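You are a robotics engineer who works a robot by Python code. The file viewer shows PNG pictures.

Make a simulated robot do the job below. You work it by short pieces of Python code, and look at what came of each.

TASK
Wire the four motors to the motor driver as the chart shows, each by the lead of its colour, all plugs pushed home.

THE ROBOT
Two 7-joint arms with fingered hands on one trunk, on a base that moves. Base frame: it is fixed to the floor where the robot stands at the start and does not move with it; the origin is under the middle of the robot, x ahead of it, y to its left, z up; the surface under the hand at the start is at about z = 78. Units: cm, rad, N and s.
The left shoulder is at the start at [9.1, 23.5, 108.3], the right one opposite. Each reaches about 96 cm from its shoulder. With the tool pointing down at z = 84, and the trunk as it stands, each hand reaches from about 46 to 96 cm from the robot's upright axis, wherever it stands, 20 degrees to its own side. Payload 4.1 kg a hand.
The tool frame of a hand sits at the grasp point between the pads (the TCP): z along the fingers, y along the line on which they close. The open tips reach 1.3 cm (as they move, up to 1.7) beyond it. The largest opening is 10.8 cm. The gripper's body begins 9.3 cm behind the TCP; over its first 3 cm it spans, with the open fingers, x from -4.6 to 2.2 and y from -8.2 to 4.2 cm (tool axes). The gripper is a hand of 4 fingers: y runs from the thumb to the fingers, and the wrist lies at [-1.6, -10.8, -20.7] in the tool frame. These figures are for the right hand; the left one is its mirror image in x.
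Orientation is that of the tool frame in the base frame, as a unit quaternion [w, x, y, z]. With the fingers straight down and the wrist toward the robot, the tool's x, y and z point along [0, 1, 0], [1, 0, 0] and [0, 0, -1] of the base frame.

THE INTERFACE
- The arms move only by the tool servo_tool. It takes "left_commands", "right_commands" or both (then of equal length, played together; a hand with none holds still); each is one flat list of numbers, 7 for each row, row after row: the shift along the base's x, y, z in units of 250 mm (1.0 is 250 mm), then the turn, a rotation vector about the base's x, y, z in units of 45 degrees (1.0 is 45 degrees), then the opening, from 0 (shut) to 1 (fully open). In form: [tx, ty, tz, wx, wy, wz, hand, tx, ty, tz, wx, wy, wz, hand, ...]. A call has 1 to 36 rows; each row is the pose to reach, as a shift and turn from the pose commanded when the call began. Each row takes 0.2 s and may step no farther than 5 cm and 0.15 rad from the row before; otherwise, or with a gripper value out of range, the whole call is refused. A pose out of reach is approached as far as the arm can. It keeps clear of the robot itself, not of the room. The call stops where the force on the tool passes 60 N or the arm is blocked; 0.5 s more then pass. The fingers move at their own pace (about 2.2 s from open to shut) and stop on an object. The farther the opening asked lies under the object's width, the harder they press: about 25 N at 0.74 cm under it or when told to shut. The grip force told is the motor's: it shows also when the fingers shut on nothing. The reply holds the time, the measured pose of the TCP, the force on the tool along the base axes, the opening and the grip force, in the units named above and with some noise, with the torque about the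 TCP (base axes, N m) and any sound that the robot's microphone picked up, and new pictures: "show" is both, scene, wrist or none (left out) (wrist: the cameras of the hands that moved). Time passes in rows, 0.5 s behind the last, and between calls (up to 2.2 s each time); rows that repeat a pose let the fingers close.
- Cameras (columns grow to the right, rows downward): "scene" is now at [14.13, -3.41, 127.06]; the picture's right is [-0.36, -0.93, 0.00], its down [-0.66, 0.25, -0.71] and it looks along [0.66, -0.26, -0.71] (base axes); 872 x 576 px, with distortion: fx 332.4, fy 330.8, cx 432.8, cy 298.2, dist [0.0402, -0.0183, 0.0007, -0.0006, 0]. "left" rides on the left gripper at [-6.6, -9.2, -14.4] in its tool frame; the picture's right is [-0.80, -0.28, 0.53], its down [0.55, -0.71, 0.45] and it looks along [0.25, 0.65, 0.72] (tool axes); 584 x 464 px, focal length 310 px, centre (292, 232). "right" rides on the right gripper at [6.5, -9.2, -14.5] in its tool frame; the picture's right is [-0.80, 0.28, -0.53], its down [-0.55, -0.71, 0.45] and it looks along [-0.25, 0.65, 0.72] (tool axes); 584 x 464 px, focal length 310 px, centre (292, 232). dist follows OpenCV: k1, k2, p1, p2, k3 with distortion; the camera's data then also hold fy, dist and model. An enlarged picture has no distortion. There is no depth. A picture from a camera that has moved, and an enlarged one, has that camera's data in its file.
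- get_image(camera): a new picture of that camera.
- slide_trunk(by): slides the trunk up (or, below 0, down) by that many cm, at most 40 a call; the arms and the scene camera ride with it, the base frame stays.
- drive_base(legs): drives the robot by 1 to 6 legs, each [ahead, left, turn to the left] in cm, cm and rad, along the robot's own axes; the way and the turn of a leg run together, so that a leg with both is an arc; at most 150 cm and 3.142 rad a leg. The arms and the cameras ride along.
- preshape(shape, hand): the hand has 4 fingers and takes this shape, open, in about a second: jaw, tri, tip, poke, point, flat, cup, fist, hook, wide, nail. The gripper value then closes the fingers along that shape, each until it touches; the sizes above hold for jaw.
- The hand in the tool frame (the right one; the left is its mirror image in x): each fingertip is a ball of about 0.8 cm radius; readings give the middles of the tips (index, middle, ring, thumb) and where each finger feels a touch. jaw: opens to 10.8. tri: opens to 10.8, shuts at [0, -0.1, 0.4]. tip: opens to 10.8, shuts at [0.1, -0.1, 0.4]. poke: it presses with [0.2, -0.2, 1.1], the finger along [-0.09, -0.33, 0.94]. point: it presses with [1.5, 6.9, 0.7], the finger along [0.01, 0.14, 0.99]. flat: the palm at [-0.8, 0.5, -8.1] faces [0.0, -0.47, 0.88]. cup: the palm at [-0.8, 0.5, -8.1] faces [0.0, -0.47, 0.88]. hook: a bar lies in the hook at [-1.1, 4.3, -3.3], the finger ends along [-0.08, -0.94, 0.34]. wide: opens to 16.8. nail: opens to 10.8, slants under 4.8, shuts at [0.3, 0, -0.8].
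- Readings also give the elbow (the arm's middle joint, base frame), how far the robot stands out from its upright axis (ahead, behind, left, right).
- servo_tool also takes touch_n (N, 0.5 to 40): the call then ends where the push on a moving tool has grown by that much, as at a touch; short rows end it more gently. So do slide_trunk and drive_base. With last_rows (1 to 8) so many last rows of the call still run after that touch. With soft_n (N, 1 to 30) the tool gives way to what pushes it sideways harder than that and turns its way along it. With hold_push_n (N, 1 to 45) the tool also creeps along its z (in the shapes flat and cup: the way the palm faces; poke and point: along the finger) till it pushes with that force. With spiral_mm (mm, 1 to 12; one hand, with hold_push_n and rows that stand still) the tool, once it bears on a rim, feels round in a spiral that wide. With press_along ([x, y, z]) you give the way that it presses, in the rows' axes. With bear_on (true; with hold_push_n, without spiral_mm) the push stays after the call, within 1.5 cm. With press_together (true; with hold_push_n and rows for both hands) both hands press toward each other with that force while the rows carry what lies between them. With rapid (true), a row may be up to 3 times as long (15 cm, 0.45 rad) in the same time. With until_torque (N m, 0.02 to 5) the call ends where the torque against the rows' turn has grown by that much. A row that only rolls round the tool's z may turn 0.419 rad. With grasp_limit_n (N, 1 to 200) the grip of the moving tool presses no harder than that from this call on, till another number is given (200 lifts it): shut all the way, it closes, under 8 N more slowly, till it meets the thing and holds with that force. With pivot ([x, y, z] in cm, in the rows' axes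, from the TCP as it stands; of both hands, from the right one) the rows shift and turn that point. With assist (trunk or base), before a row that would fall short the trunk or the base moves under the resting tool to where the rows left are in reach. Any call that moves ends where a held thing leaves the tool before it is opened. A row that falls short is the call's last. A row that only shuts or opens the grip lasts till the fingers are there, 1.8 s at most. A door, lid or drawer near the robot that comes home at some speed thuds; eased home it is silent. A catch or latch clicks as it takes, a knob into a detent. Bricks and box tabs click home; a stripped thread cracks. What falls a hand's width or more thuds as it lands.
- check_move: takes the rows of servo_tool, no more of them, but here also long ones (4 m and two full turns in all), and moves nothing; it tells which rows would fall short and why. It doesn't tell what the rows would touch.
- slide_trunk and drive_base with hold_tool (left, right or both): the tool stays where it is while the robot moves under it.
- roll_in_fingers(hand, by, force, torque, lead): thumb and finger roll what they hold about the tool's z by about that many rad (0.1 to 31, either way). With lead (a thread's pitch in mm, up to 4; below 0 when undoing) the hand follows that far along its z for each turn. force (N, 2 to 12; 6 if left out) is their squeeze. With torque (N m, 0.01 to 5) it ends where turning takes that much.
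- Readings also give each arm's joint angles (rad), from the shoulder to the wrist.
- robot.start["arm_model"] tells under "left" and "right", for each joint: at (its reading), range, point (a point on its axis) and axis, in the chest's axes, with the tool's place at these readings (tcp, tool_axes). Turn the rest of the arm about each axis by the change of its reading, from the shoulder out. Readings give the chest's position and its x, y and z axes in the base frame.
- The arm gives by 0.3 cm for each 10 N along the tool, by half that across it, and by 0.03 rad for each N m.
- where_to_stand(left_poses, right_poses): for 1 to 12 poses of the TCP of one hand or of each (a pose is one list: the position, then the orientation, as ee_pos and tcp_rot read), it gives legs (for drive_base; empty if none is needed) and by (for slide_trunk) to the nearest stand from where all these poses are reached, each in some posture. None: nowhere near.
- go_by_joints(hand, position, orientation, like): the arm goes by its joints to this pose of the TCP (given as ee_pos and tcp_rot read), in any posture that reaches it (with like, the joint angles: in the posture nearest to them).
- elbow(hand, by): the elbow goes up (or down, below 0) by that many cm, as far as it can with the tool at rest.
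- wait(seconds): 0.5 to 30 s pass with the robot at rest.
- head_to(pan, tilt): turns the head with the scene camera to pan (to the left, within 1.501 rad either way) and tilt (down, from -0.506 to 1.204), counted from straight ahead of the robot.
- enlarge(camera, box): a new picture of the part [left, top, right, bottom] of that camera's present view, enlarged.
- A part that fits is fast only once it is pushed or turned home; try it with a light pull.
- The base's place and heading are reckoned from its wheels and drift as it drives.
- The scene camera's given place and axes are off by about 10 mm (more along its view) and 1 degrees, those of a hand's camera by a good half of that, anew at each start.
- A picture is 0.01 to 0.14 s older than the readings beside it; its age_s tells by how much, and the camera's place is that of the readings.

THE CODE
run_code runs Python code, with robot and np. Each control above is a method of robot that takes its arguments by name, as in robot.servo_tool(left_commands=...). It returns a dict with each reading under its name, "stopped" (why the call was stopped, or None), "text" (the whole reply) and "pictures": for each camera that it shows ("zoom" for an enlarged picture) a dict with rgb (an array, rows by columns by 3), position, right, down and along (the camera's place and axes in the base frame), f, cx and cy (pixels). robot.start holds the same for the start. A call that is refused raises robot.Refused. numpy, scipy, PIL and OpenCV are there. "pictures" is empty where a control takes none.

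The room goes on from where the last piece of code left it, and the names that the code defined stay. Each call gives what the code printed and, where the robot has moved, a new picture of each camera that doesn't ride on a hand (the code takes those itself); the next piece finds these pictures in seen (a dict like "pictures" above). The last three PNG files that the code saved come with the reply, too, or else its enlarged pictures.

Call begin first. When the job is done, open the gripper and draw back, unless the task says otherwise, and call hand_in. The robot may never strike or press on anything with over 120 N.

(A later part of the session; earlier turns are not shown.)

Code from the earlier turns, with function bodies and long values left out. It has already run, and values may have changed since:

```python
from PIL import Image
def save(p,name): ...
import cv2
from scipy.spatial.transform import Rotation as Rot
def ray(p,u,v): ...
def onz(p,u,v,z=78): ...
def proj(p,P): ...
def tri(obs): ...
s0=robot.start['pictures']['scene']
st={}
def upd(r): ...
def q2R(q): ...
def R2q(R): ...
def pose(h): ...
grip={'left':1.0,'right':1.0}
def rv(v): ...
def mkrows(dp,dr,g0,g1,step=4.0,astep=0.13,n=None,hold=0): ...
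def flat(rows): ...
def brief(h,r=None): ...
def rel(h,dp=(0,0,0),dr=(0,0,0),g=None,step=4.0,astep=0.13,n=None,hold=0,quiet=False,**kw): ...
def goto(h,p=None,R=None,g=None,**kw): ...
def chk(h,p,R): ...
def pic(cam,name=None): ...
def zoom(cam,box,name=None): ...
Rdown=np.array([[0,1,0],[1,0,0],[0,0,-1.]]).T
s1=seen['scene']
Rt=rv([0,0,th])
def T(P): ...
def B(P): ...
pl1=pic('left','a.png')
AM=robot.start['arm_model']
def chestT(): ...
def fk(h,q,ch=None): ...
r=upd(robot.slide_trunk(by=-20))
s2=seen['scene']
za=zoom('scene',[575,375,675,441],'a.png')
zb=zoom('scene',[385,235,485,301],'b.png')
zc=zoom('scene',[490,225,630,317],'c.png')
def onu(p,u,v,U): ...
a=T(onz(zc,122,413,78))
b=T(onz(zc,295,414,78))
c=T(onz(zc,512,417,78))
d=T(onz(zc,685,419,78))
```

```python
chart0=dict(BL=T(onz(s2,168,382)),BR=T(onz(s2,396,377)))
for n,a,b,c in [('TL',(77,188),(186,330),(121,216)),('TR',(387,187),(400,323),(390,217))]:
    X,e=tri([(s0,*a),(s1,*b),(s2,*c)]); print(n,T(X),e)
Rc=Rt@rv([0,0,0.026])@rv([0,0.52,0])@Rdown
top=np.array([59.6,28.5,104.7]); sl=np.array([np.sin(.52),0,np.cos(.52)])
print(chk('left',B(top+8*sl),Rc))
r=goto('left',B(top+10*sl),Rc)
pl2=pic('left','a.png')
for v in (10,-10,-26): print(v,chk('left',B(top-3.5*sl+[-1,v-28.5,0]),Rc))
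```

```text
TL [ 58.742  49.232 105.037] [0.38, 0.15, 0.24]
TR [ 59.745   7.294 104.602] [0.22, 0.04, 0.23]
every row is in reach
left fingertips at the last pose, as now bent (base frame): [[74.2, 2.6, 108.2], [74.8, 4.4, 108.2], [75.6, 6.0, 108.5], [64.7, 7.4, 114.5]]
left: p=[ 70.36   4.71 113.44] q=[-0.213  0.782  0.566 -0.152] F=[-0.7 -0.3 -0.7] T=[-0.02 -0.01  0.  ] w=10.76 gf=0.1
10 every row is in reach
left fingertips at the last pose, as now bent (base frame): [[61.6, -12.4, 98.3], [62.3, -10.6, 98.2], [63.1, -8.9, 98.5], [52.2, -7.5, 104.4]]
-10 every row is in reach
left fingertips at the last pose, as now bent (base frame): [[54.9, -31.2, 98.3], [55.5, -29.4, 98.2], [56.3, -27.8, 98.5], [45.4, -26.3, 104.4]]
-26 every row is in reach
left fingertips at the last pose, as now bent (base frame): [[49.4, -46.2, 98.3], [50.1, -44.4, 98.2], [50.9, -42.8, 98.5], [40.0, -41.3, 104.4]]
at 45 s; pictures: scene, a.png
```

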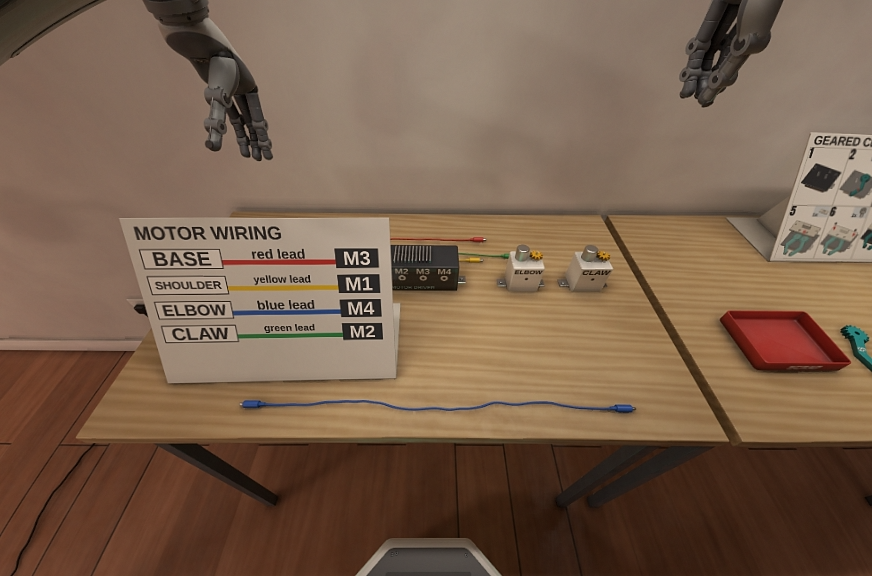

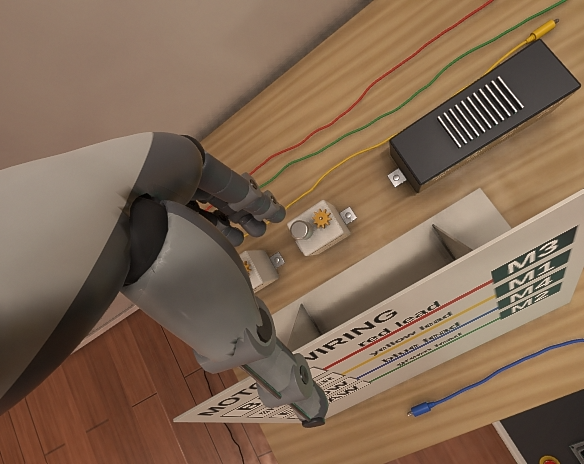

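```python
X,e=tri([(pl1,303,340),(pl2,173,420)]); print(T(X),e)
print(T(onz(pl2,173,420,104.7)),T(onz(pl2,583,198,104.7)),T(onz(pl2,380,310,104.7)))
r=goto('left',B(top+3*sl),Rc,g=0.6,hold=3)
r=goto('left',B(top-3.5*sl),Rc,touch_n=3,step=1)
pl3=pic('left','a.png')
print(r['text'])
```

```text
[ 60.141  48.452 105.027] [0.06, 0.06]
[ 60.024  48.8   104.7  ] [ 60.506   9.886 104.7  ] [ 60.173  25.518 104.7  ]
left: p=[ 67.19   6.26 107.13] q=[-0.205  0.785  0.565 -0.151] F=[1.1 0.9 0.2] T=[-0.01  0.02  0.  ] w=6.48 gf=0.1
left: p=[ 64.19   7.03 101.81] q=[-0.208  0.784  0.566 -0.148] F=[-0.4  0.1  0.5] T=[ 0.   -0.01  0.02] w=6.48 gf=0.2
t: 50.0
left_ee_pos: [64.19, 7.03, 101.81]
left_tcp_rot: [-0.208, 0.784, 0.566, -0.148]
left_ft_force: [-0.4, 0.1, 0.5]
left_ft_torque: [0.0, -0.01, 0.02]
left_gripper_width: 6.48
left_grip_force: 0.2
left_shape: jaw
left_fingertips: [[-0.71, 4.04, 0.44], [1.02, 3.95, 0.36], [2.64, 4.16, 0.0], [0.44, -4.02, 0.3]]
left_joint angles: [1.248, 1.215, -1.0, 1.984, 1.553, -1.613, 1.047]
left_elbow: [49.28, 38.98, 120.74]
right_ee_pos: [46.13, -50.34, 123.15]
right_tcp_rot: [-0.001, 0.815, 0.579, 0.0]
right_ft_force: [0.0, 0.3, 0.6]
right_ft_torque: [-0.03, -0.02, -0.01]
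right_gripper_width: 0.78
right_grip_force: 0.1
right_shape: jaw
right_fingertips: [[0.74, 1.26, 0.47], [-1.01, 1.28, 0.52], [-2.86, 1.3, 0.08], [-0.09, -1.38, 0.3]]
right_joint angles: [1.34, 1.333, -0.56, 1.655, -1.751, 1.686, -2.564]
right_elbow: [10.14, -61.72, 125.79]
left joints allow a turn about the tool's z of: [2.094, -2.269]
trunk travel left (down, up): [-67.8, 26.2]
robot x, y, heading: [-0.29, 0.07, -0.337]
stands out: [66.9, 28.9, 59.9, 62.5]
chest position: [0.47, -0.22, 117.11]
chest axes: [[0.9436, -0.331, -0.004], [0.331, 0.9436, 0.0002], [0.0037, -0.0015, 1.0]]
head pan, tilt: [0.0, 0.852]
at 50 s; pictures: scene, a.png
```

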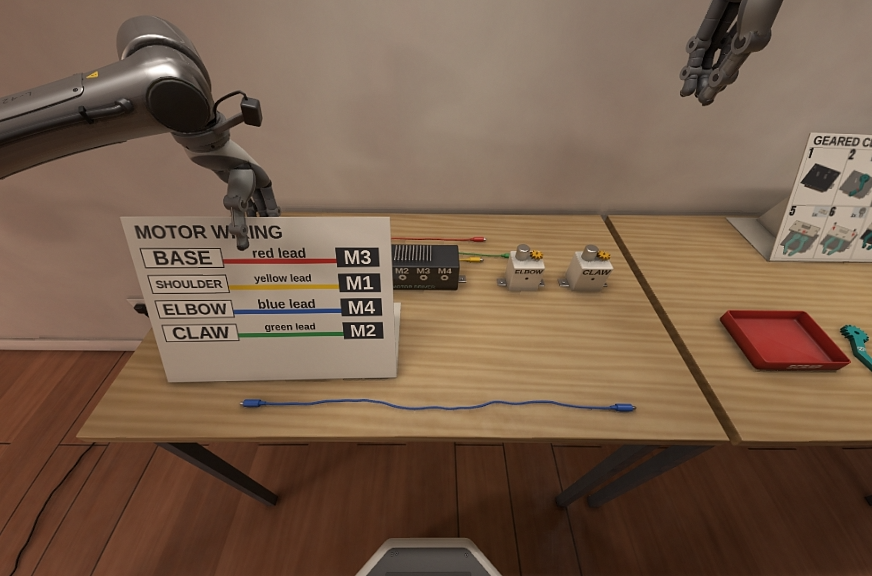

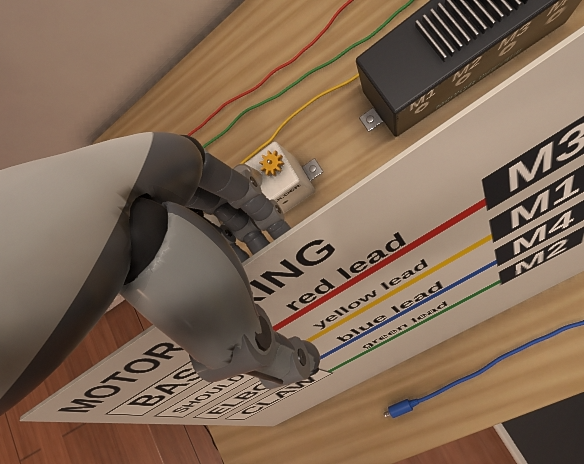

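```python
print(T(onz(pl3,20,420,104.7)),T(onz(pl3,583,33,104.7)),T(onz(pl3,400,156,104.7)), T(pose('left')[0]))
def touches(r,h):
    for l in r['text'].split('\n'):
        if ('touch' in l or 'sound' in l or 'hear' in l or 'click' in l or 'stop' in l): print('  >',l)
for g in (0.25,0.15,0.08):
    r=rel('left',g=g,hold=3); touches(r,'left')
pic('left','a.png');
```

```text
[ 59.818  48.346 104.7  ] [ 60.724  12.142 104.7  ] [ 60.637  19.729 104.7  ] [ 58.002  28.383 101.81 ]
left: p=[ 64.2    7.   101.83] q=[-0.208  0.784  0.566 -0.148] F=[ 0.7 -0.3  0.5] T=[-0.03  0.    0.03] w=2.57 gf=0.2
left: p=[ 64.2    7.   101.83] q=[-0.208  0.784  0.566 -0.148] F=[-0.1 -0.7 -0.4] T=[ 0.    0.01 -0.03] w=1.65 gf=0.0
left: p=[ 64.23   7.   101.83] q=[-0.208  0.784  0.566 -0.148] F=[ 0.4 -1.3  0.3] T=[0.02 0.02 0.02] w=0.73 gf=1.7
  > left_touch: [[-0.8, 0.34, 0.23], -, -, -]
at 55 s; pictures: scene, a.png
```

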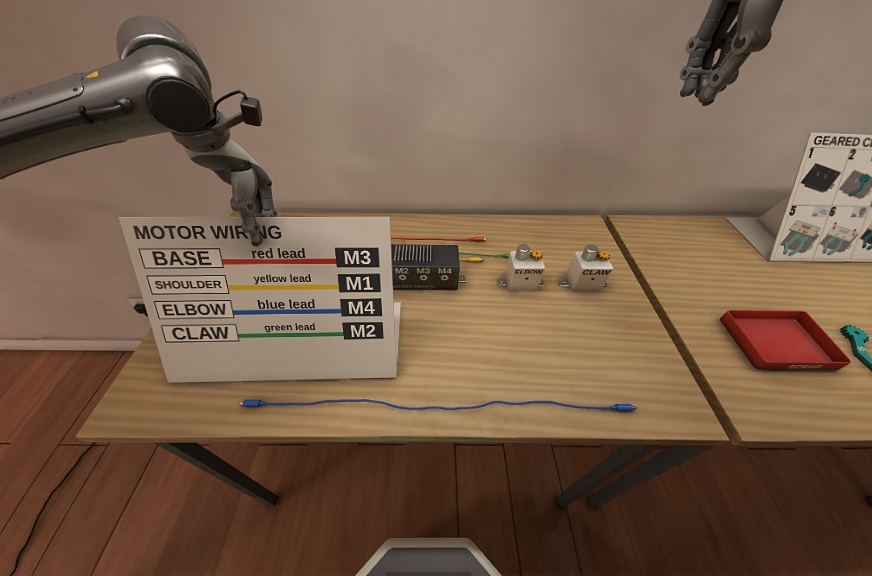

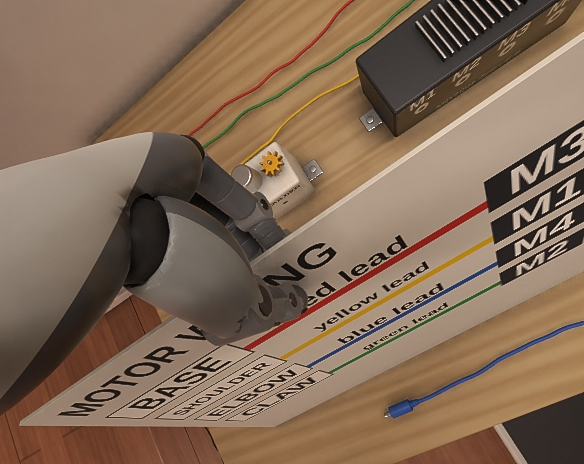

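```python
r=rel('left',g=0.0,hold=3,grasp_limit_n=18); touches(r,'left')
r=upd(robot.wait(seconds=1)); brief('left')
r=rel('left',B([0,-3,0]),step=0.5,touch_n=8,hold=0); touches(r,'left')
r=upd(robot.wait(seconds=1)); brief('left')
pic('left','a.png');
```

```text
left: p=[ 64.2    7.01 101.79] q=[-0.208  0.785  0.565 -0.147] F=[ 1.  -0.7 -0.2] T=[-0.03  0.   -0.01] w=0.52 gf=17.0 STOP: stopped in row 1 (left hand): the held thing left the tool; the commanded pose is now the measured one
  > left_touch: [[-0.75, 0.34, 0.29], [1.01, 0.27, 0.42], [2.76, 0.34, -0.01], [-0.15, -0.06, 0.24]]
  > stopped in row 1 (left hand): the held thing left the tool; the commanded pose is now the measured one
left: p=[ 64.2    7.01 101.78] q=[-0.207  0.785  0.565 -0.148] F=[ 0.8  1.  -0.5] T=[-0.04 -0.01 -0.01] w=0.51 gf=18.3
left: p=[ 63.39   4.28 101.7 ] q=[-0.208  0.785  0.565 -0.147] F=[-0.6  0.1 -0.8] T=[-0.04 -0.01 -0.02] w=0.46 gf=17.6
  > left_touch: [[-0.77, 0.31, 0.23], [1.0, 0.26, 0.27], [2.84, 0.33, -0.05], [-0.26, -0.04, 0.2]]
left: p=[ 63.39   4.29 101.71] q=[-0.208  0.785  0.565 -0.147] F=[-0.1 -0.1  0.1] T=[-0.02  0.02 -0.04] w=0.46 gf=17.6
at 60 s; pictures: scene, a.png
```

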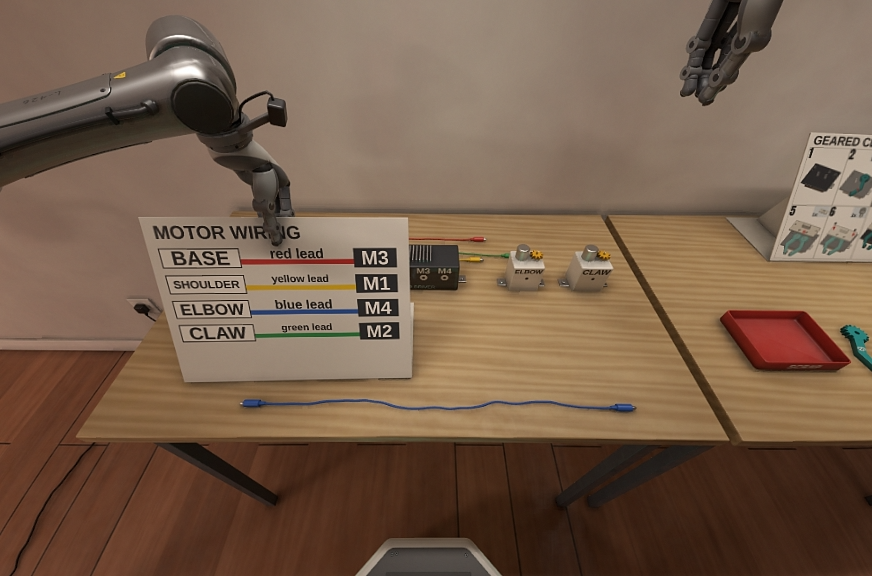

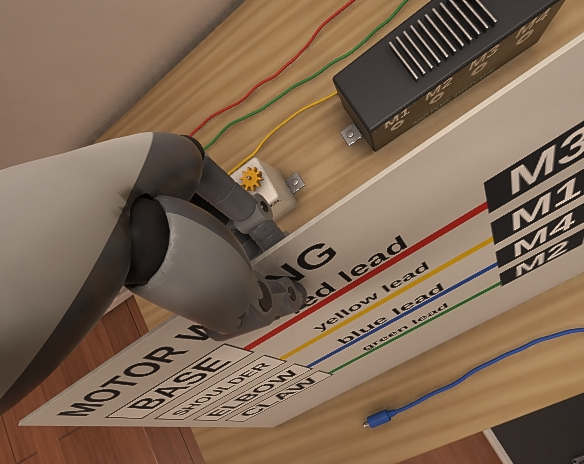

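```python
print(chk('right',B([48,-62,122]),Rt@Rdown))
r=goto('right',B([48,-62,122]),Rt@Rdown)
r=rel('left',B([-0.8,-24,0]),step=1.0,touch_n=6); touches(r,'left')
pic('left','a.png');
```

```text
right hand would fall short: row 7, 8, 9 (row 7: joint 7 at its end (1 is at the shoulder); short by 3.6 cm and 0.017 rad; another posture of the arm reaches the last pose; with assist the robot looks for a place from which the rows are in reach)
right fingertips at the last pose, as now bent (base frame): [[25.4, -74.3, 121.5], [24.9, -76.1, 121.5], [24.3, -77.8, 122.0], [22.7, -74.2, 121.7]]
right: p=[ 31.56 -66.51 122.13] q=[-0.004  0.82   0.573  0.001] F=[-0.5  0.1 -0.6] T=[ 0.04 -0.02  0.  ] w=0.78 gf=0.1
left: p=[ 54.31 -18.23 101.96] q=[-0.208  0.785  0.565 -0.147] F=[ 0.1  0.  -0.9] T=[-0.01 -0.02 -0.02] w=0.23 gf=18.1
  > left_touch: [[-0.84, 0.21, 0.4], [0.9, 0.19, 0.44], [2.67, 0.23, -0.03], [-0.1, -0.12, 0.18]]
at 74 s; pictures: scene, a.png
```

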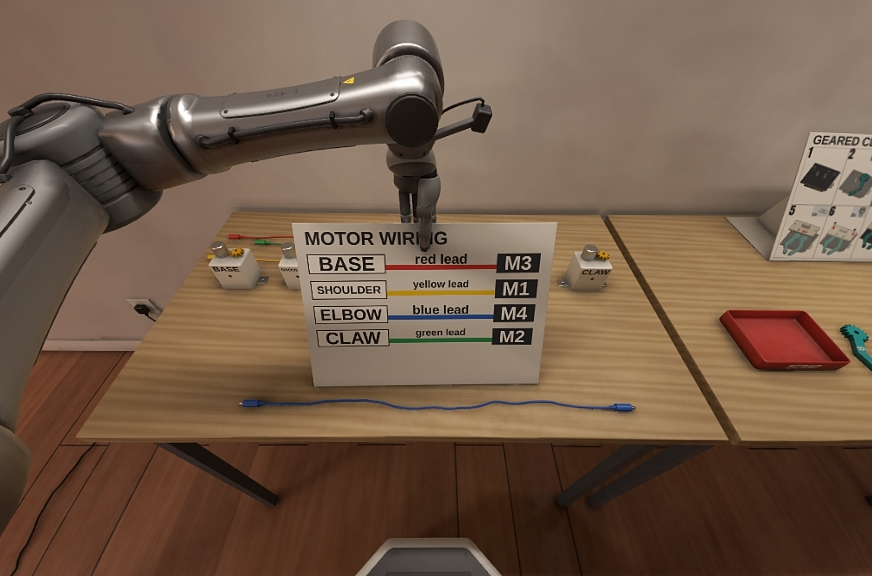

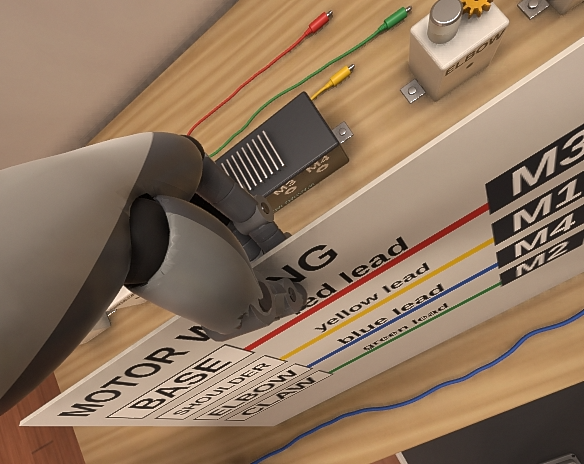

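```python
print(T(pose('left')[0]))
r=rel('left',B([0.3,-27,0]),step=1.0,touch_n=6); touches(r,'left')
print(T(pose('left')[0]))
pic('left','a.png');
```

```text
[ 57.274   1.269 101.96 ]
left: p=[ 45.49 -43.46 101.72] q=[-0.208  0.785  0.565 -0.147] F=[ 0.3 -0.5  0.1] T=[-0.03  0.   -0.07] w=0.13 gf=17.9
  > left_touch: [[-0.86, 0.08, 0.36], [1.03, 0.19, 0.39], [2.71, 0.25, -0.01], [-0.13, -0.08, 0.28]]
[ 57.533 -25.457 101.72 ]
at 85 s; pictures: scene, a.png
```

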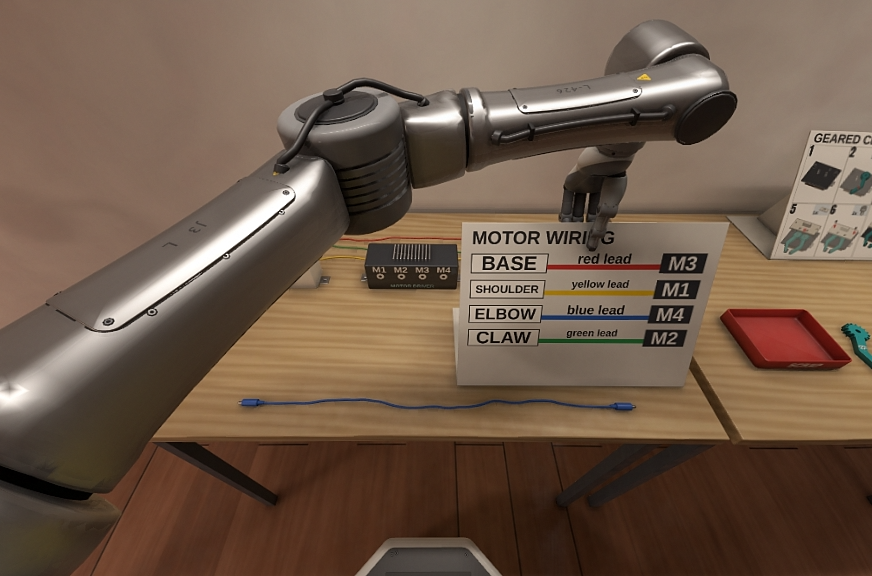

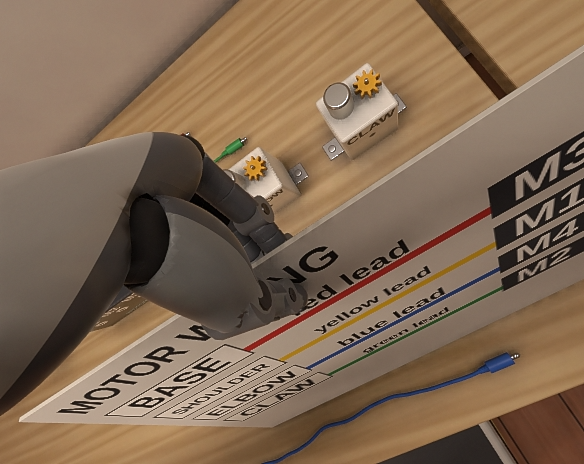

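```python
chart_grip_orig=np.array([58.0,28.38,101.8]); chart_grip_now=T(pose('left')[0])
r=rel('left',g=0.5,hold=4)
r=rel('left',B(12*sl),step=2)
r=goto('left',B([60,38,114]),Rt@Rdown)
r=upd(robot.preshape(shape='tip',hand='left')); grip['left']=1
print(st['left_joint angles'])
```

```text
left: p=[ 45.52 -43.45 101.74] q=[-0.208  0.784  0.566 -0.147] F=[ 0.  -0.3  0. ] T=[-0.01 -0.02 -0.02] w=5.32 gf=0.0
left: p=[ 50.01 -45.34 109.69] q=[-0.21   0.783  0.566 -0.149] F=[ 1.5 -0.2  0.2] T=[0.   0.07 0.01] w=5.32 gf=0.1
left: p=[ 69.18  15.74 113.91] q=[0.002 0.819 0.574 0.   ] F=[0.7 1.1 0.3] T=[ 0.03 -0.01 -0.01] w=5.32 gf=0.0
[1.665, 1.665, -1.428, 2.159, 1.41, -1.108, 0.946]
at 94 s; pictures: scene
```

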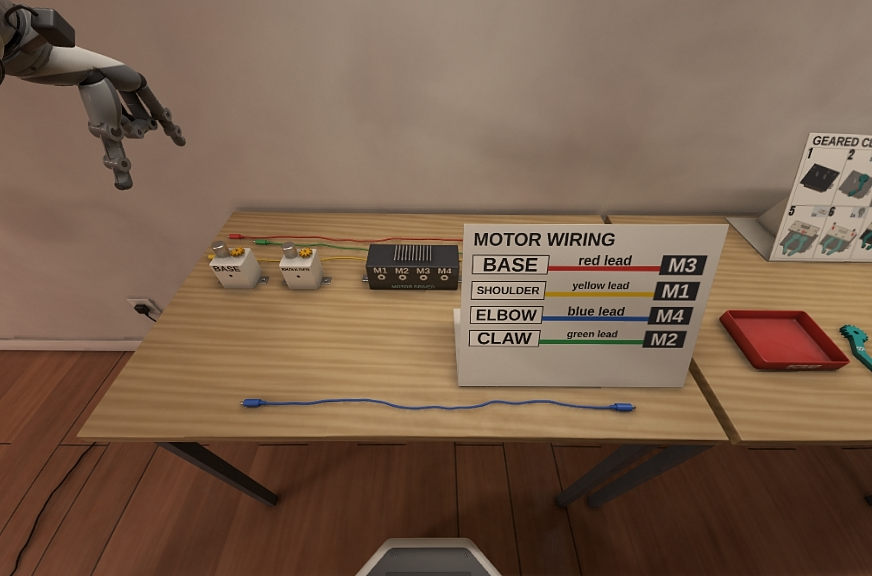

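```python
from scipy.optimize import least_squares
def ik(h,p,R,q0,ch=None,wq=0.02):
    lo,hi=np.array(AM[h]['range']).T; mid=(lo+hi)/2; q0=np.clip(np.array(q0,float),lo+1e-3,hi-1e-3)
    def f(q):
        pp,RR,pts,_=fk(h,q,ch)
        m=np.maximum(0,0.35-np.minimum(q-lo,hi-q))
        return np.r_[(pp-p),20*Rot.from_matrix(RR@R.T).as_rotvec(),wq*(q-q0),0.5*m]
    s=least_squares(f,q0,bounds=(lo,hi),max_nfev=60)
    pp,RR,pts,_=fk(h,s.x,ch)
    return s.x,np.linalg.norm(f(s.x)[:6]),np.minimum(s.x-lo,hi-s.x).min(),pts
def Rplug(h,yaw,lean,opt='B',roll=0):
    """tool orientation (base frame) for a level plug whose tip points at table-frame yaw; lean: hand's top leans to the plug's rear"""
    a=np.array([1.,0,0]); z=np.array([np.sin(lean),0,-np.cos(lean)])
    xr=np.array([np.cos(lean),0,np.sin(lean)])
    sgn=1 if (h=='left')==(opt=='B') else -1
    x=sgn*xr; y=np.cross(z,x)
    return Rt@rv([0,0,yaw])@rv([roll,0,0])@np.array([x,y,z]).T
for stand in [(8,10,117),(8,20,117),(10,25,112),(10,25,122),(10,15,122)]:
    ch=(B([stand[0]+0.5,stand[1],stand[2]]),Rt); print('stand',stand)
    q=st['left_joint angles']
    for n,P,yaw in [('y',(80,55,79.2),np.pi/2),('g',(86,45.5,79.2),np.pi/2),('r',(90,53,79.2),np.pi/2),('BASE',(66,44,82.6),0),('SH',(66,30,82.6),0),('M2',(66,7.5,82.6),0)]:
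        q,e,m,pts=ik('left',B(P),Rplug('left',yaw,0.45),q,ch)
        print('  ',n,round(e,2),round(m,2),q,'elbow',T(pts[3]).round(0),'wrist',T(pts[5]).round(0))
```

```text
stand (8, 10, 117)
   y 0.0 0.89 [ 1.118  1.12  -1.671  1.584  0.511 -0.928  1.179] elbow [ 42.  62. 114.] wrist [69. 47. 99.]
   g 0.0 0.9 [ 1.198  0.875 -1.665  1.4    0.608 -1.009  1.149] elbow [ 49.  55. 112.] wrist [75. 38. 99.]
   r 0.0 0.89 [ 1.193  0.858 -1.673  1.139  0.719 -0.809  0.969] elbow [ 49.  54. 111.] wrist [79. 45. 99.]
   BASE 0.0 0.45 [ 1.358  1.428 -2.12   1.835  0.078  0.285  0.475] elbow [ 35.  67. 123.] wrist [ 58.  55. 102.]
   SH 0.0 0.51 [ 1.386  1.223 -2.057  1.998  0.098 -0.051  0.593] elbow [ 42.  63. 122.] wrist [ 58.  41. 102.]
   M2 0.0 0.56 [ 1.474  0.728 -1.968  1.955  0.239 -0.426  0.765] elbow [ 53.  47. 118.] wrist [ 58.  18. 102.]
stand (8, 20, 117)
   y 0.0 0.85 [ 1.193  0.985 -1.715  1.656  0.523 -1.105  1.291] elbow [ 46.  68. 113.] wrist [69. 47. 99.]
   g 0.0 0.87 [ 1.261  0.717 -1.697  1.4    0.637 -1.137  1.238] elbow [ 52.  59. 111.] wrist [75. 38. 99.]
   r 0.0 0.86 [ 1.248  0.745 -1.702  1.205  0.698 -0.954  1.094] elbow [ 51.  60. 111.] wrist [79. 45. 99.]
   BASE 0.0 0.43 [ 1.354  1.308 -1.995  2.081  0.719 -0.09  -0.062] elbow [ 39.  75. 122.] wrist [ 58.  55. 102.]
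   SH 0.0 0.41 [ 1.238  1.045 -1.753  2.1    0.531 -0.403  0.214] elbow [ 46.  69. 116.] wrist [ 58.  41. 102.]
   M2 0.0 0.66 [ 1.312  0.506 -1.663  1.857  0.546 -0.676  0.4  ] elbow [ 54.  51. 111.] wrist [ 58.  18. 102.]
stand (10, 25, 112)
   y 0.0 0.69 [ 1.295  0.987 -1.719  1.822  0.593 -1.258  1.335] elbow [ 49.  72. 111.] wrist [69. 47. 99.]
   g 0.0 0.73 [ 1.356  0.714 -1.692  1.547  0.702 -1.278  1.288] elbow [ 55.  63. 110.] wrist [75. 38. 99.]
   r 0.0 0.87 [ 1.338  0.775 -1.699  1.4    0.727 -1.111  1.156] elbow [ 54.  65. 110.] wrist [79. 45. 99.]
   BASE 0.0 0.34 [ 1.528  1.288 -2.112  2.172  0.336 -0.135  0.418] elbow [ 42.  78. 121.] wrist [ 58.  55. 102.]
   SH 0.0 0.35 [ 1.512  0.976 -1.965  2.164  0.324 -0.408  0.621] elbow [ 51.  70. 118.] wrist [ 58.  41. 102.]
   M2 0.0 0.65 [ 1.614  0.419 -1.852  1.863  0.519 -0.593  0.752] elbow [ 58.  50. 116.] wrist [ 58.  18. 102.]
stand (10, 25, 122)
   y 0.0 0.82 [ 1.144  0.871 -1.748  1.641  0.45  -1.168  1.403] elbow [ 50.  70. 115.] wrist [69. 47. 99.]
   g 0.0 0.83 [ 1.211  0.6   -1.724  1.356  0.578 -1.173  1.332] elbow [ 54.  61. 113.] wrist [75. 38. 99.]
   r 0.0 0.84 [ 1.2    0.65  -1.73   1.197  0.619 -0.994  1.214] elbow [ 53.  62. 113.] wrist [79. 45. 99.]
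   BASE 0.0 0.53 [ 1.188  1.181 -1.931  1.987  0.064 -0.13   0.528] elbow [ 43.  78. 121.] wrist [ 58.  55. 102.]
   SH 0.0 0.52 [ 1.255  0.88  -1.906  1.993  0.139 -0.401  0.622] elbow [ 51.  70. 118.] wrist [ 58.  41. 102.]
   M2 0.0 0.73 [ 1.367  0.34  -1.84   1.704  0.367 -0.595  0.679] elbow [ 57.  50. 115.] wrist [ 58.  18. 102.]
stand (10, 15, 122)
   y 0.0 0.87 [ 1.063  1.027 -1.695  1.602  0.406 -1.004  1.308] elbow [ 46.  65. 115.] wrist [69. 47. 99.]
   g 0.0 0.88 [ 1.143  0.776 -1.684  1.394  0.522 -1.063  1.26 ] elbow [ 51.  57. 113.] wrist [75. 38. 99.]
   r 0.0 0.87 [ 1.139  0.788 -1.691  1.175  0.601 -0.861  1.12 ] elbow [ 51.  58. 113.] wrist [79. 45. 99.]
   BASE 0.0 0.63 [ 1.133  1.347 -1.926  1.882 -0.012  0.119  0.507] elbow [ 38.  72. 123.] wrist [ 58.  55. 102.]
   SH 0.0 0.53 [ 1.229  1.097 -1.956  1.986 -0.004 -0.197  0.652] elbow [ 46.  66. 121.] wrist [ 58.  41. 102.]
   M2 0.0 0.64 [ 1.359  0.575 -1.923  1.867  0.199 -0.521  0.765] elbow [ 56.  48. 117.] wrist [ 58.  18. 102.]
at 94 s; pictures: none, as the robot has not moved
```

```python
r=upd(robot.drive_base(legs=[[8,12,0]])); print(st['robot x, y, heading'],r['stopped'])
r=upd(robot.head_to(pan=0.2,tilt=0.8)); s3=r['pictures']['scene']
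print(T(pose('left')[0]),T(pose('right')[0]),T(s3['position']))
zoom('scene',[280,215,620,340],'a.png');
```

```text
[11.33, 8.34, -0.338] None
[ 67.575  50.096 113.96 ] [ 59.957 -40.113 122.41 ] [ 22.225  13.806 137.2  ]
at 97 s; pictures: scene, a.png
```

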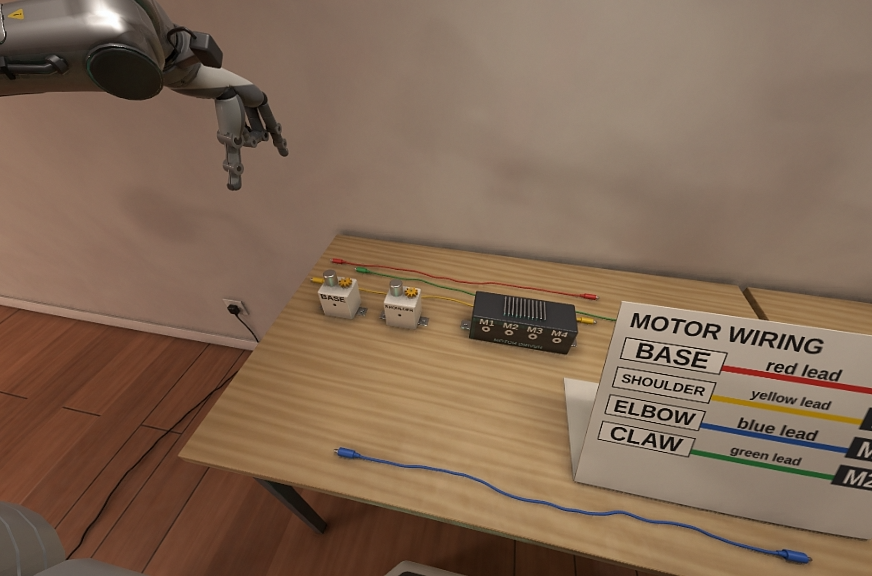

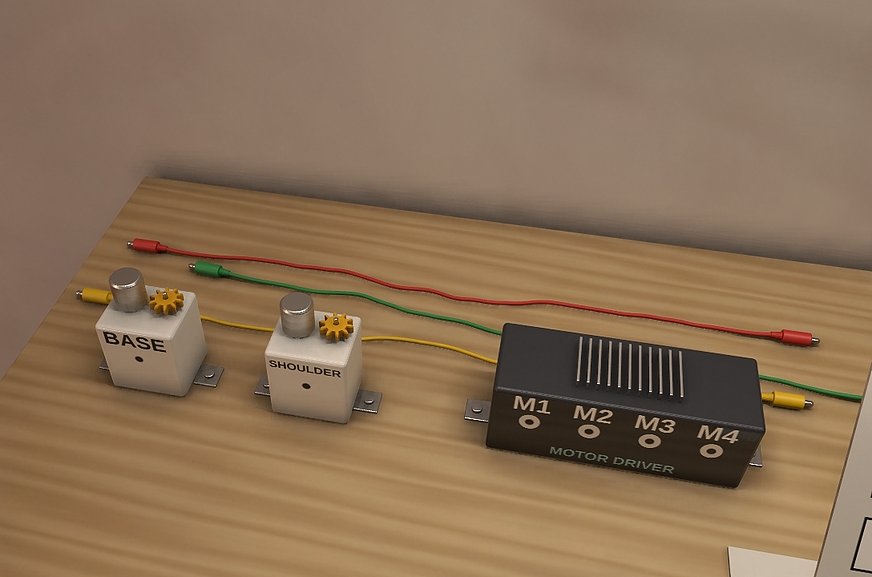

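```python
r=rel('left',g=0.28,hold=3,grasp_limit_n=200)
R1=Rplug('left',0,0.45)
print(chk('left',B([58,42,92]),R1))
r=goto('left',B([58,42,92]),R1); print(st['left_joint angles'],T(st['left_elbow']))
p=pic('left','a.png'); print(T(p['position']),T(p['along']))
```

```text
left: p=[ 80.63  24.12 113.86] q=[0.002 0.819 0.573 0.   ] F=[ 0.4  0.4 -0.4] T=[-0.01  0.04  0.02] w=3.02 gf=0.0
every row is in reach
left fingertips at the last pose, as now bent (base frame): [[68.2, 17.7, 91.7], [67.6, 20.7, 97.1], [68.8, 20.7, 98.6], [69.7, 21.9, 91.8]]
left: p=[68.76 19.92 91.97] q=[ 0.039  0.96  -0.167  0.222] F=[ 0.1 -0.1  0.2] T=[-0.01  0.03  0.01] w=3.03 gf=0.1
[1.347, 1.698, -1.707, 2.412, 1.559, -0.34, -0.836] [ 26.185  71.583 127.43 ]
[ 45.659  51.327 102.13 ] [ 0.54  -0.649 -0.536]
at 103 s; pictures: scene, a.png
```

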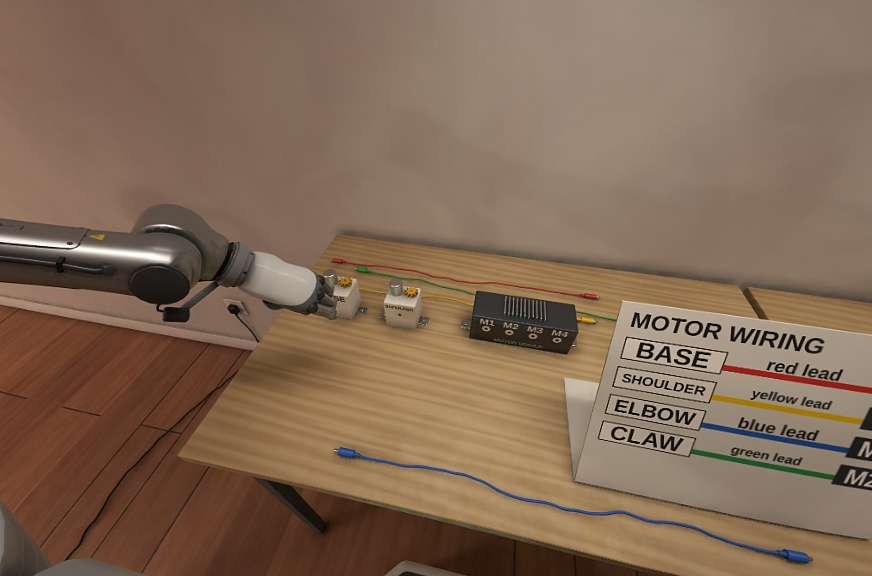

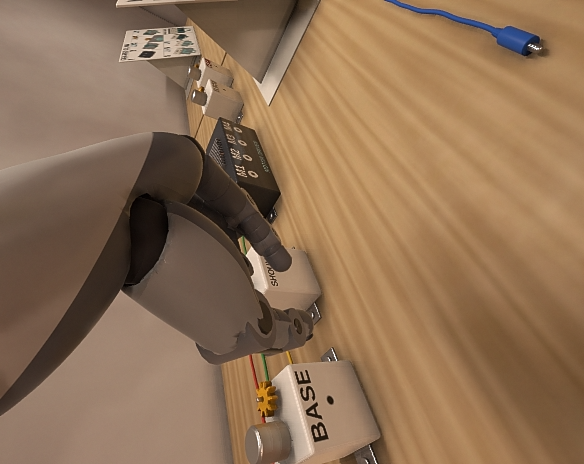

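```python
SIZE={'scene':(872,576),'left':(584,464),'right':(584,464)}
CAL={c:np.zeros(6) for c in SIZE}
def corr(p,cam,c=None):
    c=CAL[cam] if c is None else c
    Rm=np.array([p['right'],p['down'],p['along']],float).T
    U,_,Vt=np.linalg.svd(Rm);Rm=U@Vt
    R2=Rm@rv(c[3:]); q=dict(p); q['position']=np.asarray(p['position'],float)+Rm@c[:3]
    q['right'],q['down'],q['along']=R2.T
    return q
def zat(cam,P,half=None,full=None):
    """enlarged picture round base-frame point P (raw camera data)"""
    p=full if full is not None else pic(cam)
    c=proj(corr(p,cam),P); W,H=SIZE[cam]
    if half is None: half=W/12
    hw,hh=half,half*H/W
    x0=min(max(c[0]-hw,0),W-2*hw); y0=min(max(c[1]-hh,0),H-2*hh)
    return zoom(cam,[round(x0),round(y0),round(x0+2*hw),round(y0+2*hh)])
def findhole(z,cam,P,ring,rad_cm=1.6):
    zc=corr(z,cam); c=proj(zc,P); sc=z['f']/((P-zc['position'])@zc['along'])
    g=cv2.GaussianBlur(cv2.cvtColor(np.asarray(z['rgb'],np.uint8),cv2.COLOR_RGB2GRAY).astype(np.float32),(0,0),1.0)
    H,W=g.shape; R=int(rad_cm*sc)+10
    x0,x1,y0,y1=max(0,int(c[0]-R)),min(W,int(c[0]+R)),max(0,int(c[1]-R)),min(H,int(c[1]+R))
    if x1-x0<20 or y1-y0<20: return None
    s=g[y0:y1,x0:x1]; best=None
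    lo,hi=np.percentile(s,0.5),np.percentile(s,99)
    d=P-zc['position']; d/=np.linalg.norm(d); ca=abs(d@B([1,0,0])); cb=d@zc['along']
    exp=np.pi*((0.86 if ring else 0.35)*sc)**2*ca/cb
    for fr in (0.5,0.35,0.65,0.25):
        t=lo+(hi-lo)*fr
        m=((s>t) if ring else (s<t)).astype(np.uint8)
        cs,_=cv2.findContours(m,cv2.RETR_LIST,cv2.CHAIN_APPROX_NONE)
        for k in cs:
            if len(k)<12: continue
            A=cv2.contourArea(k)
            if not 0.55*exp<A<1.6*exp: continue
            (ex,ey),(a,b),an=cv2.fitEllipse(k)
            if abs(A/(np.pi*a*b/4)-1)>0.04: continue
            pts=(k[:,0,:]-[ex,ey])@np.array([[np.cos(np.radians(an)),-np.sin(np.radians(an))],[np.sin(np.radians(an)),np.cos(np.radians(an))]])
            if np.std(np.hypot(pts[:,0]/(a/2),pts[:,1]/(b/2)))>0.07: continue
            e=np.array([ex+x0,ey+y0]); dd=np.linalg.norm(e-c)
            if best is None or dd<best[0]-3: best=(dd,e)
        if best is not None: break
    return None if best is None else best[1]
SK={'BASE':[68.4,44.3,82.4],'SH':[68.4,29.9,82.4],'M1':[68.4,11.9,82.4],'M2':[68.4,7.1,82.4],'M3':[68.4,2.3,82.4],'M4':[68.4,-2.5,82.4]}
SK={k:B(v) for k,v in SK.items()}
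OBS=[]; crops=[]
def strip(z): return {k:v for k,v in z.items() if k!='rgb'}
def crop(z,e,txt,R=60):
    im=cv2.copyMakeBorder(np.asarray(z['rgb'],np.uint8),R,R,R,R,cv2.BORDER_CONSTANT)
    x,y=int(round(e[0])),int(round(e[1])); c=im[y:y+2*R,x:x+2*R].copy()
    if c.shape[:2]!=(2*R,2*R): return np.zeros((2*R,2*R,3),np.uint8)
    cv2.drawMarker(c,(R,R),(0,255,0),cv2.MARKER_CROSS,8,1); cv2.putText(c,txt,(2,12),0,0.4,(0,255,255),1); return c
def mosaic(cs,name,n=9):
    cs=list(cs)
    while len(cs)%n: cs.append(np.zeros_like(cs[0]))
    Image.fromarray(np.vstack([np.hstack(cs[i:i+n]) for i in range(0,len(cs),n)])).save(name)
def observe(cam,names,tag='',store=None):
    store=OBS if store is None else store
    p=pic(cam); W,H=SIZE[cam]; got=[]
    for n in names:
        P=SK[n]; pc=corr(p,cam)
        if (P-pc['position'])@pc['along']<3: continue
        c=proj(pc,P)
        if not(10<c[0]<W-10 and 10<c[1]<H-10): continue
        z=zat(cam,P,full=p); e=findhole(z,cam,P,n[0]=='M')
        if e is None: continue
        store.append((cam,n,strip(z),e,tag)); crops.append(crop(z,e,n+' '+tag)); got.append(n)
    print(cam,tag,got); return p
L6=['BASE','SH','M1','M2','M3','M4']
observe('left',L6,'a');observe('scene',L6,'s')
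views=[((58,34,85),0,0.45),((60,22,86),0,0.45),((60,22,90),0.6,0.6),((60,30,90),1.1,0.4),((60,42,90),1.3,0.2),((60,52,90),1.2,0.3),((58,40,96),1.57,0.0),((60,22,94),1.57,0.0)]
ims=[]
for i,(P,yaw,lean) in enumerate(views):
    goto('left',B(P),Rplug('left',yaw,lean),quiet=True,hold=2)
    p=observe('left',L6,str(i)); ims.append(cv2.resize(p['rgb'],(292,232)))
mosaic(ims,'a.png',4); mosaic(crops,'b.png')
```

```text
left a ['BASE', 'M1', 'M2', 'M3', 'M4']
scene s ['SH', 'M1', 'M2', 'M3', 'M4']
left 0 ['M4']
left 1 []
left 2 ['SH', 'M1', 'M2', 'M3', 'M4']
left 3 ['BASE', 'SH', 'M1']
left 4 ['BASE', 'SH']
left 5 ['BASE', 'SH']
left 6 ['BASE', 'SH']
left 7 ['BASE', 'M1', 'M2', 'M3', 'M4']
at 116 s; pictures: scene, a.png, b.png
```

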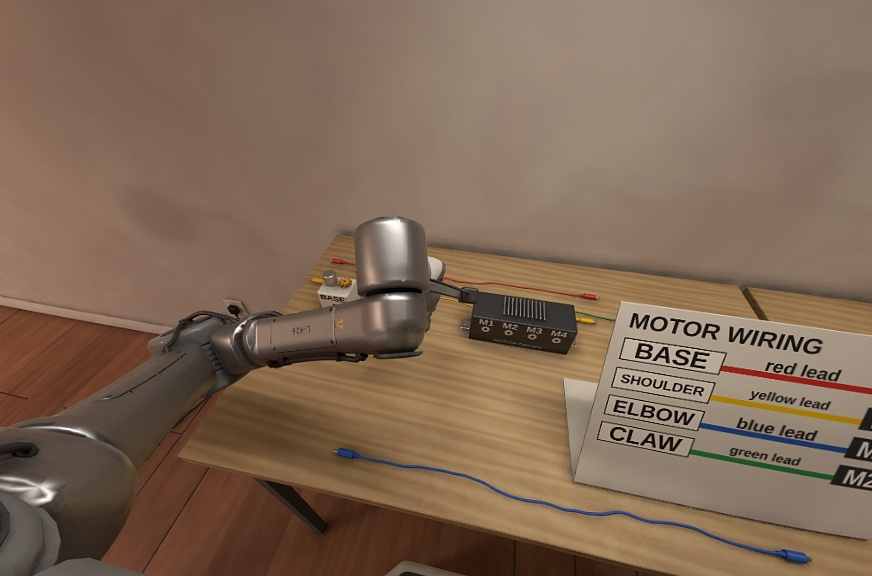

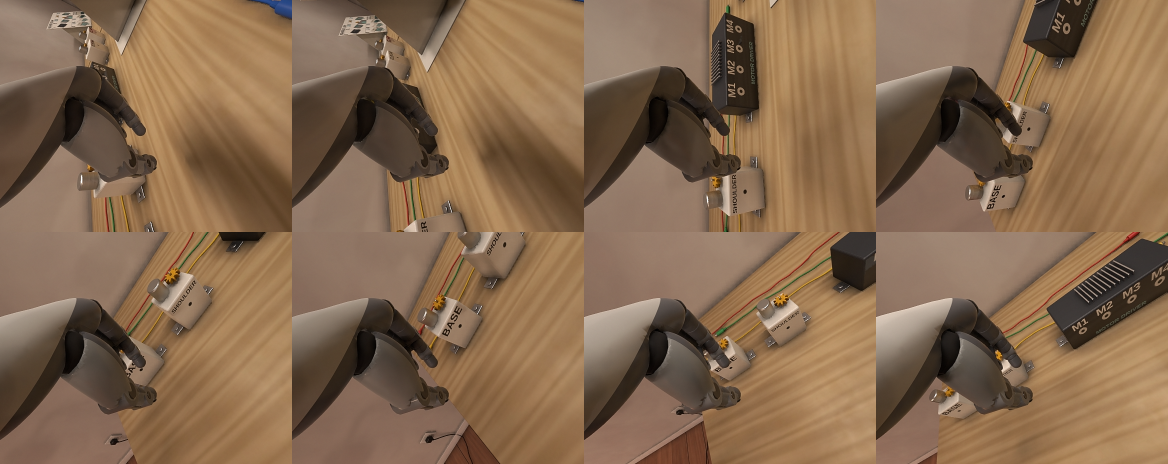

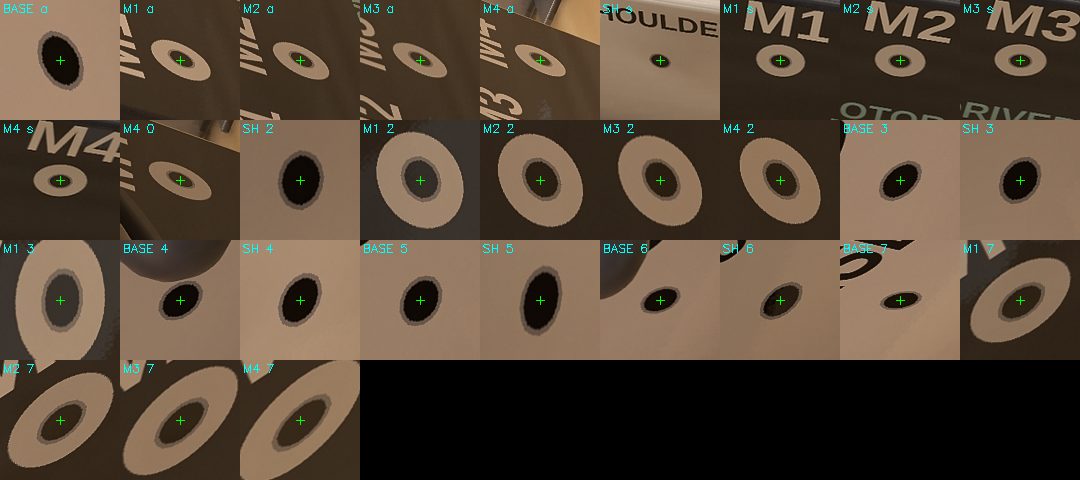

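```python
def bundle(obs,cams,fixed=(),verbose=True):
    names=sorted({o[1] for o in obs if o[1] not in fixed})
    sig={'scene':np.r_[[1.0]*3,[0.017]*3],'left':np.r_[[.5]*3,[.01]*3],'right':np.r_[[.5]*3,[.01]*3]}
    def unpack(x):
        C={c:CAL[c] for c in CAL}; C.update({c:x[6*i:6*i+6] for i,c in enumerate(cams)})
        P=dict(SK); P.update({n:x[6*len(cams)+3*i:6*len(cams)+3*i+3] for i,n in enumerate(names)}); return C,P
    def res(x):
        C,P=unpack(x); out=[]
        for cam,n,z,e,tag in obs:
            zc=corr(z,cam,C[cam]); d=(P[n]-zc['position'])@zc['along']
            out+=list((proj(zc,P[n])-e)*d/z['f']/0.04)
        for c in cams: out+=list(C[c]/sig[c])
        return np.array(out)
    x0=np.r_[np.concatenate([CAL[c] for c in cams]) if cams else [],np.concatenate([SK[n] for n in names]) if names else []]
    s=least_squares(res,x0,loss='soft_l1'); C,P=unpack(s.x)
    cov=np.sqrt(np.diag(np.linalg.pinv(s.jac.T@s.jac)))
    r_=res(s.x)[:2*len(obs)].reshape(-1,2)*0.04
    if verbose:
        print('rms cm',np.sqrt((r_**2).mean()).round(3),'max',np.abs(r_).max().round(3))
        for i,c in enumerate(cams): print(c,C[c],'+-',cov[6*i:6*i+6])
        for i,n in enumerate(names): print(n,T(P[n]),'+-',cov[6*len(cams)+3*i:6*len(cams)+3*i+3])
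    return C,P,r_
C,P,r_=bundle(OBS,['left','scene'])
for o,e in zip(OBS,r_): print(o[0],o[1],o[4],e.round(2),end=' | ')
CAL.update(C);SK.update(P)
```

```text
rms cm 0.025 max 0.101
left [ 0.26   0.729 -0.44   0.013 -0.006 -0.008] +- [0.094 0.123 0.103 0.003 0.001 0.001]
scene [ 0.203 -0.356  0.196  0.007  0.005 -0.008] +- [0.688 0.851 0.227 0.012 0.009 0.003]
BASE [68.611 45.569 82.555] +- [0.045 0.042 0.096]
M1 [68.738 11.635 82.735] +- [0.067 0.067 0.12 ]
M2 [68.734  6.817 82.794] +- [0.074 0.078 0.123]
M3 [68.733  2.021 82.834] +- [0.083 0.093 0.131]
M4 [68.697 -2.757 82.895] +- [0.09  0.109 0.134]
SH [68.511 30.47  82.74 ] +- [0.085 0.052 0.128]
left BASE a [ 0.02 -0.02] | left M1 a [ 0.02 -0.  ] | left M2 a [-0. -0.] | left M3 a [-0.01 -0.01] | left M4 a [-0.01 -0.02] | scene SH s [0.   0.01] | scene M1 s [-0.   -0.02] | scene M2 s [ 0.   -0.01] | scene M3 s [ 0. -0.] | scene M4 s [-0.    0.02] | left M4 0 [-0.01  0.05] | left SH 2 [0.01 0.01] | left M1 2 [ 0.03 -0.  ] | left M2 2 [0.01 0.01] | left M3 2 [0.   0.03] | left M4 2 [-0.    0.05] | left BASE 3 [-0.02 -0.03] | left SH 3 [-0.01 -0.05] | left M1 3 [-0.04 -0.03] | left BASE 4 [ 0.01 -0.02] | left SH 4 [0.   0.01] | left BASE 5 [-0.    0.02] | left SH 5 [ 0.02 -0.01] | left BASE 6 [-0.1   0.01] | left SH 6 [-0.07  0.01] | left BASE 7 [0.   0.02] | left M1 7 [-0.    0.01] | left M2 7 [0.01 0.  ] | left M3 7 [ 0.02 -0.  ] | left M4 7 [ 0.05 -0.  ] |
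at 116 s; pictures: none, as the robot has not moved
```

```python
LEAN=0.45
Rp=Rplug('left',np.pi/2,LEAN)
goto('left',B([66,45,98]),Rp,quiet=True)
goto('left',B([79,60,94]),Rp,hold=2); print(st['left_joint angles'],T(st['left_elbow']))
Y=B([79.5,55.5,78.9])
pa=pic('left','a.png'); za=zat('left',Y,half=70,full=pa); save(za,'b.png')
zs=zat('scene',Y); save(zs,'c.png')
```

```text
left: p=[94.44 29.81 93.78] q=[-0.129  0.797  0.562  0.183] F=[ 0.3  0.5 -0.3] T=[-0.03 -0.01  0.01] w=3.03 gf=0.1
[0.888, 1.215, -0.974, 1.754, 0.658, -1.25, 0.707] [ 36.72   67.631 112.69 ]
at 120 s; pictures: scene, a.png, b.png, c.png
```

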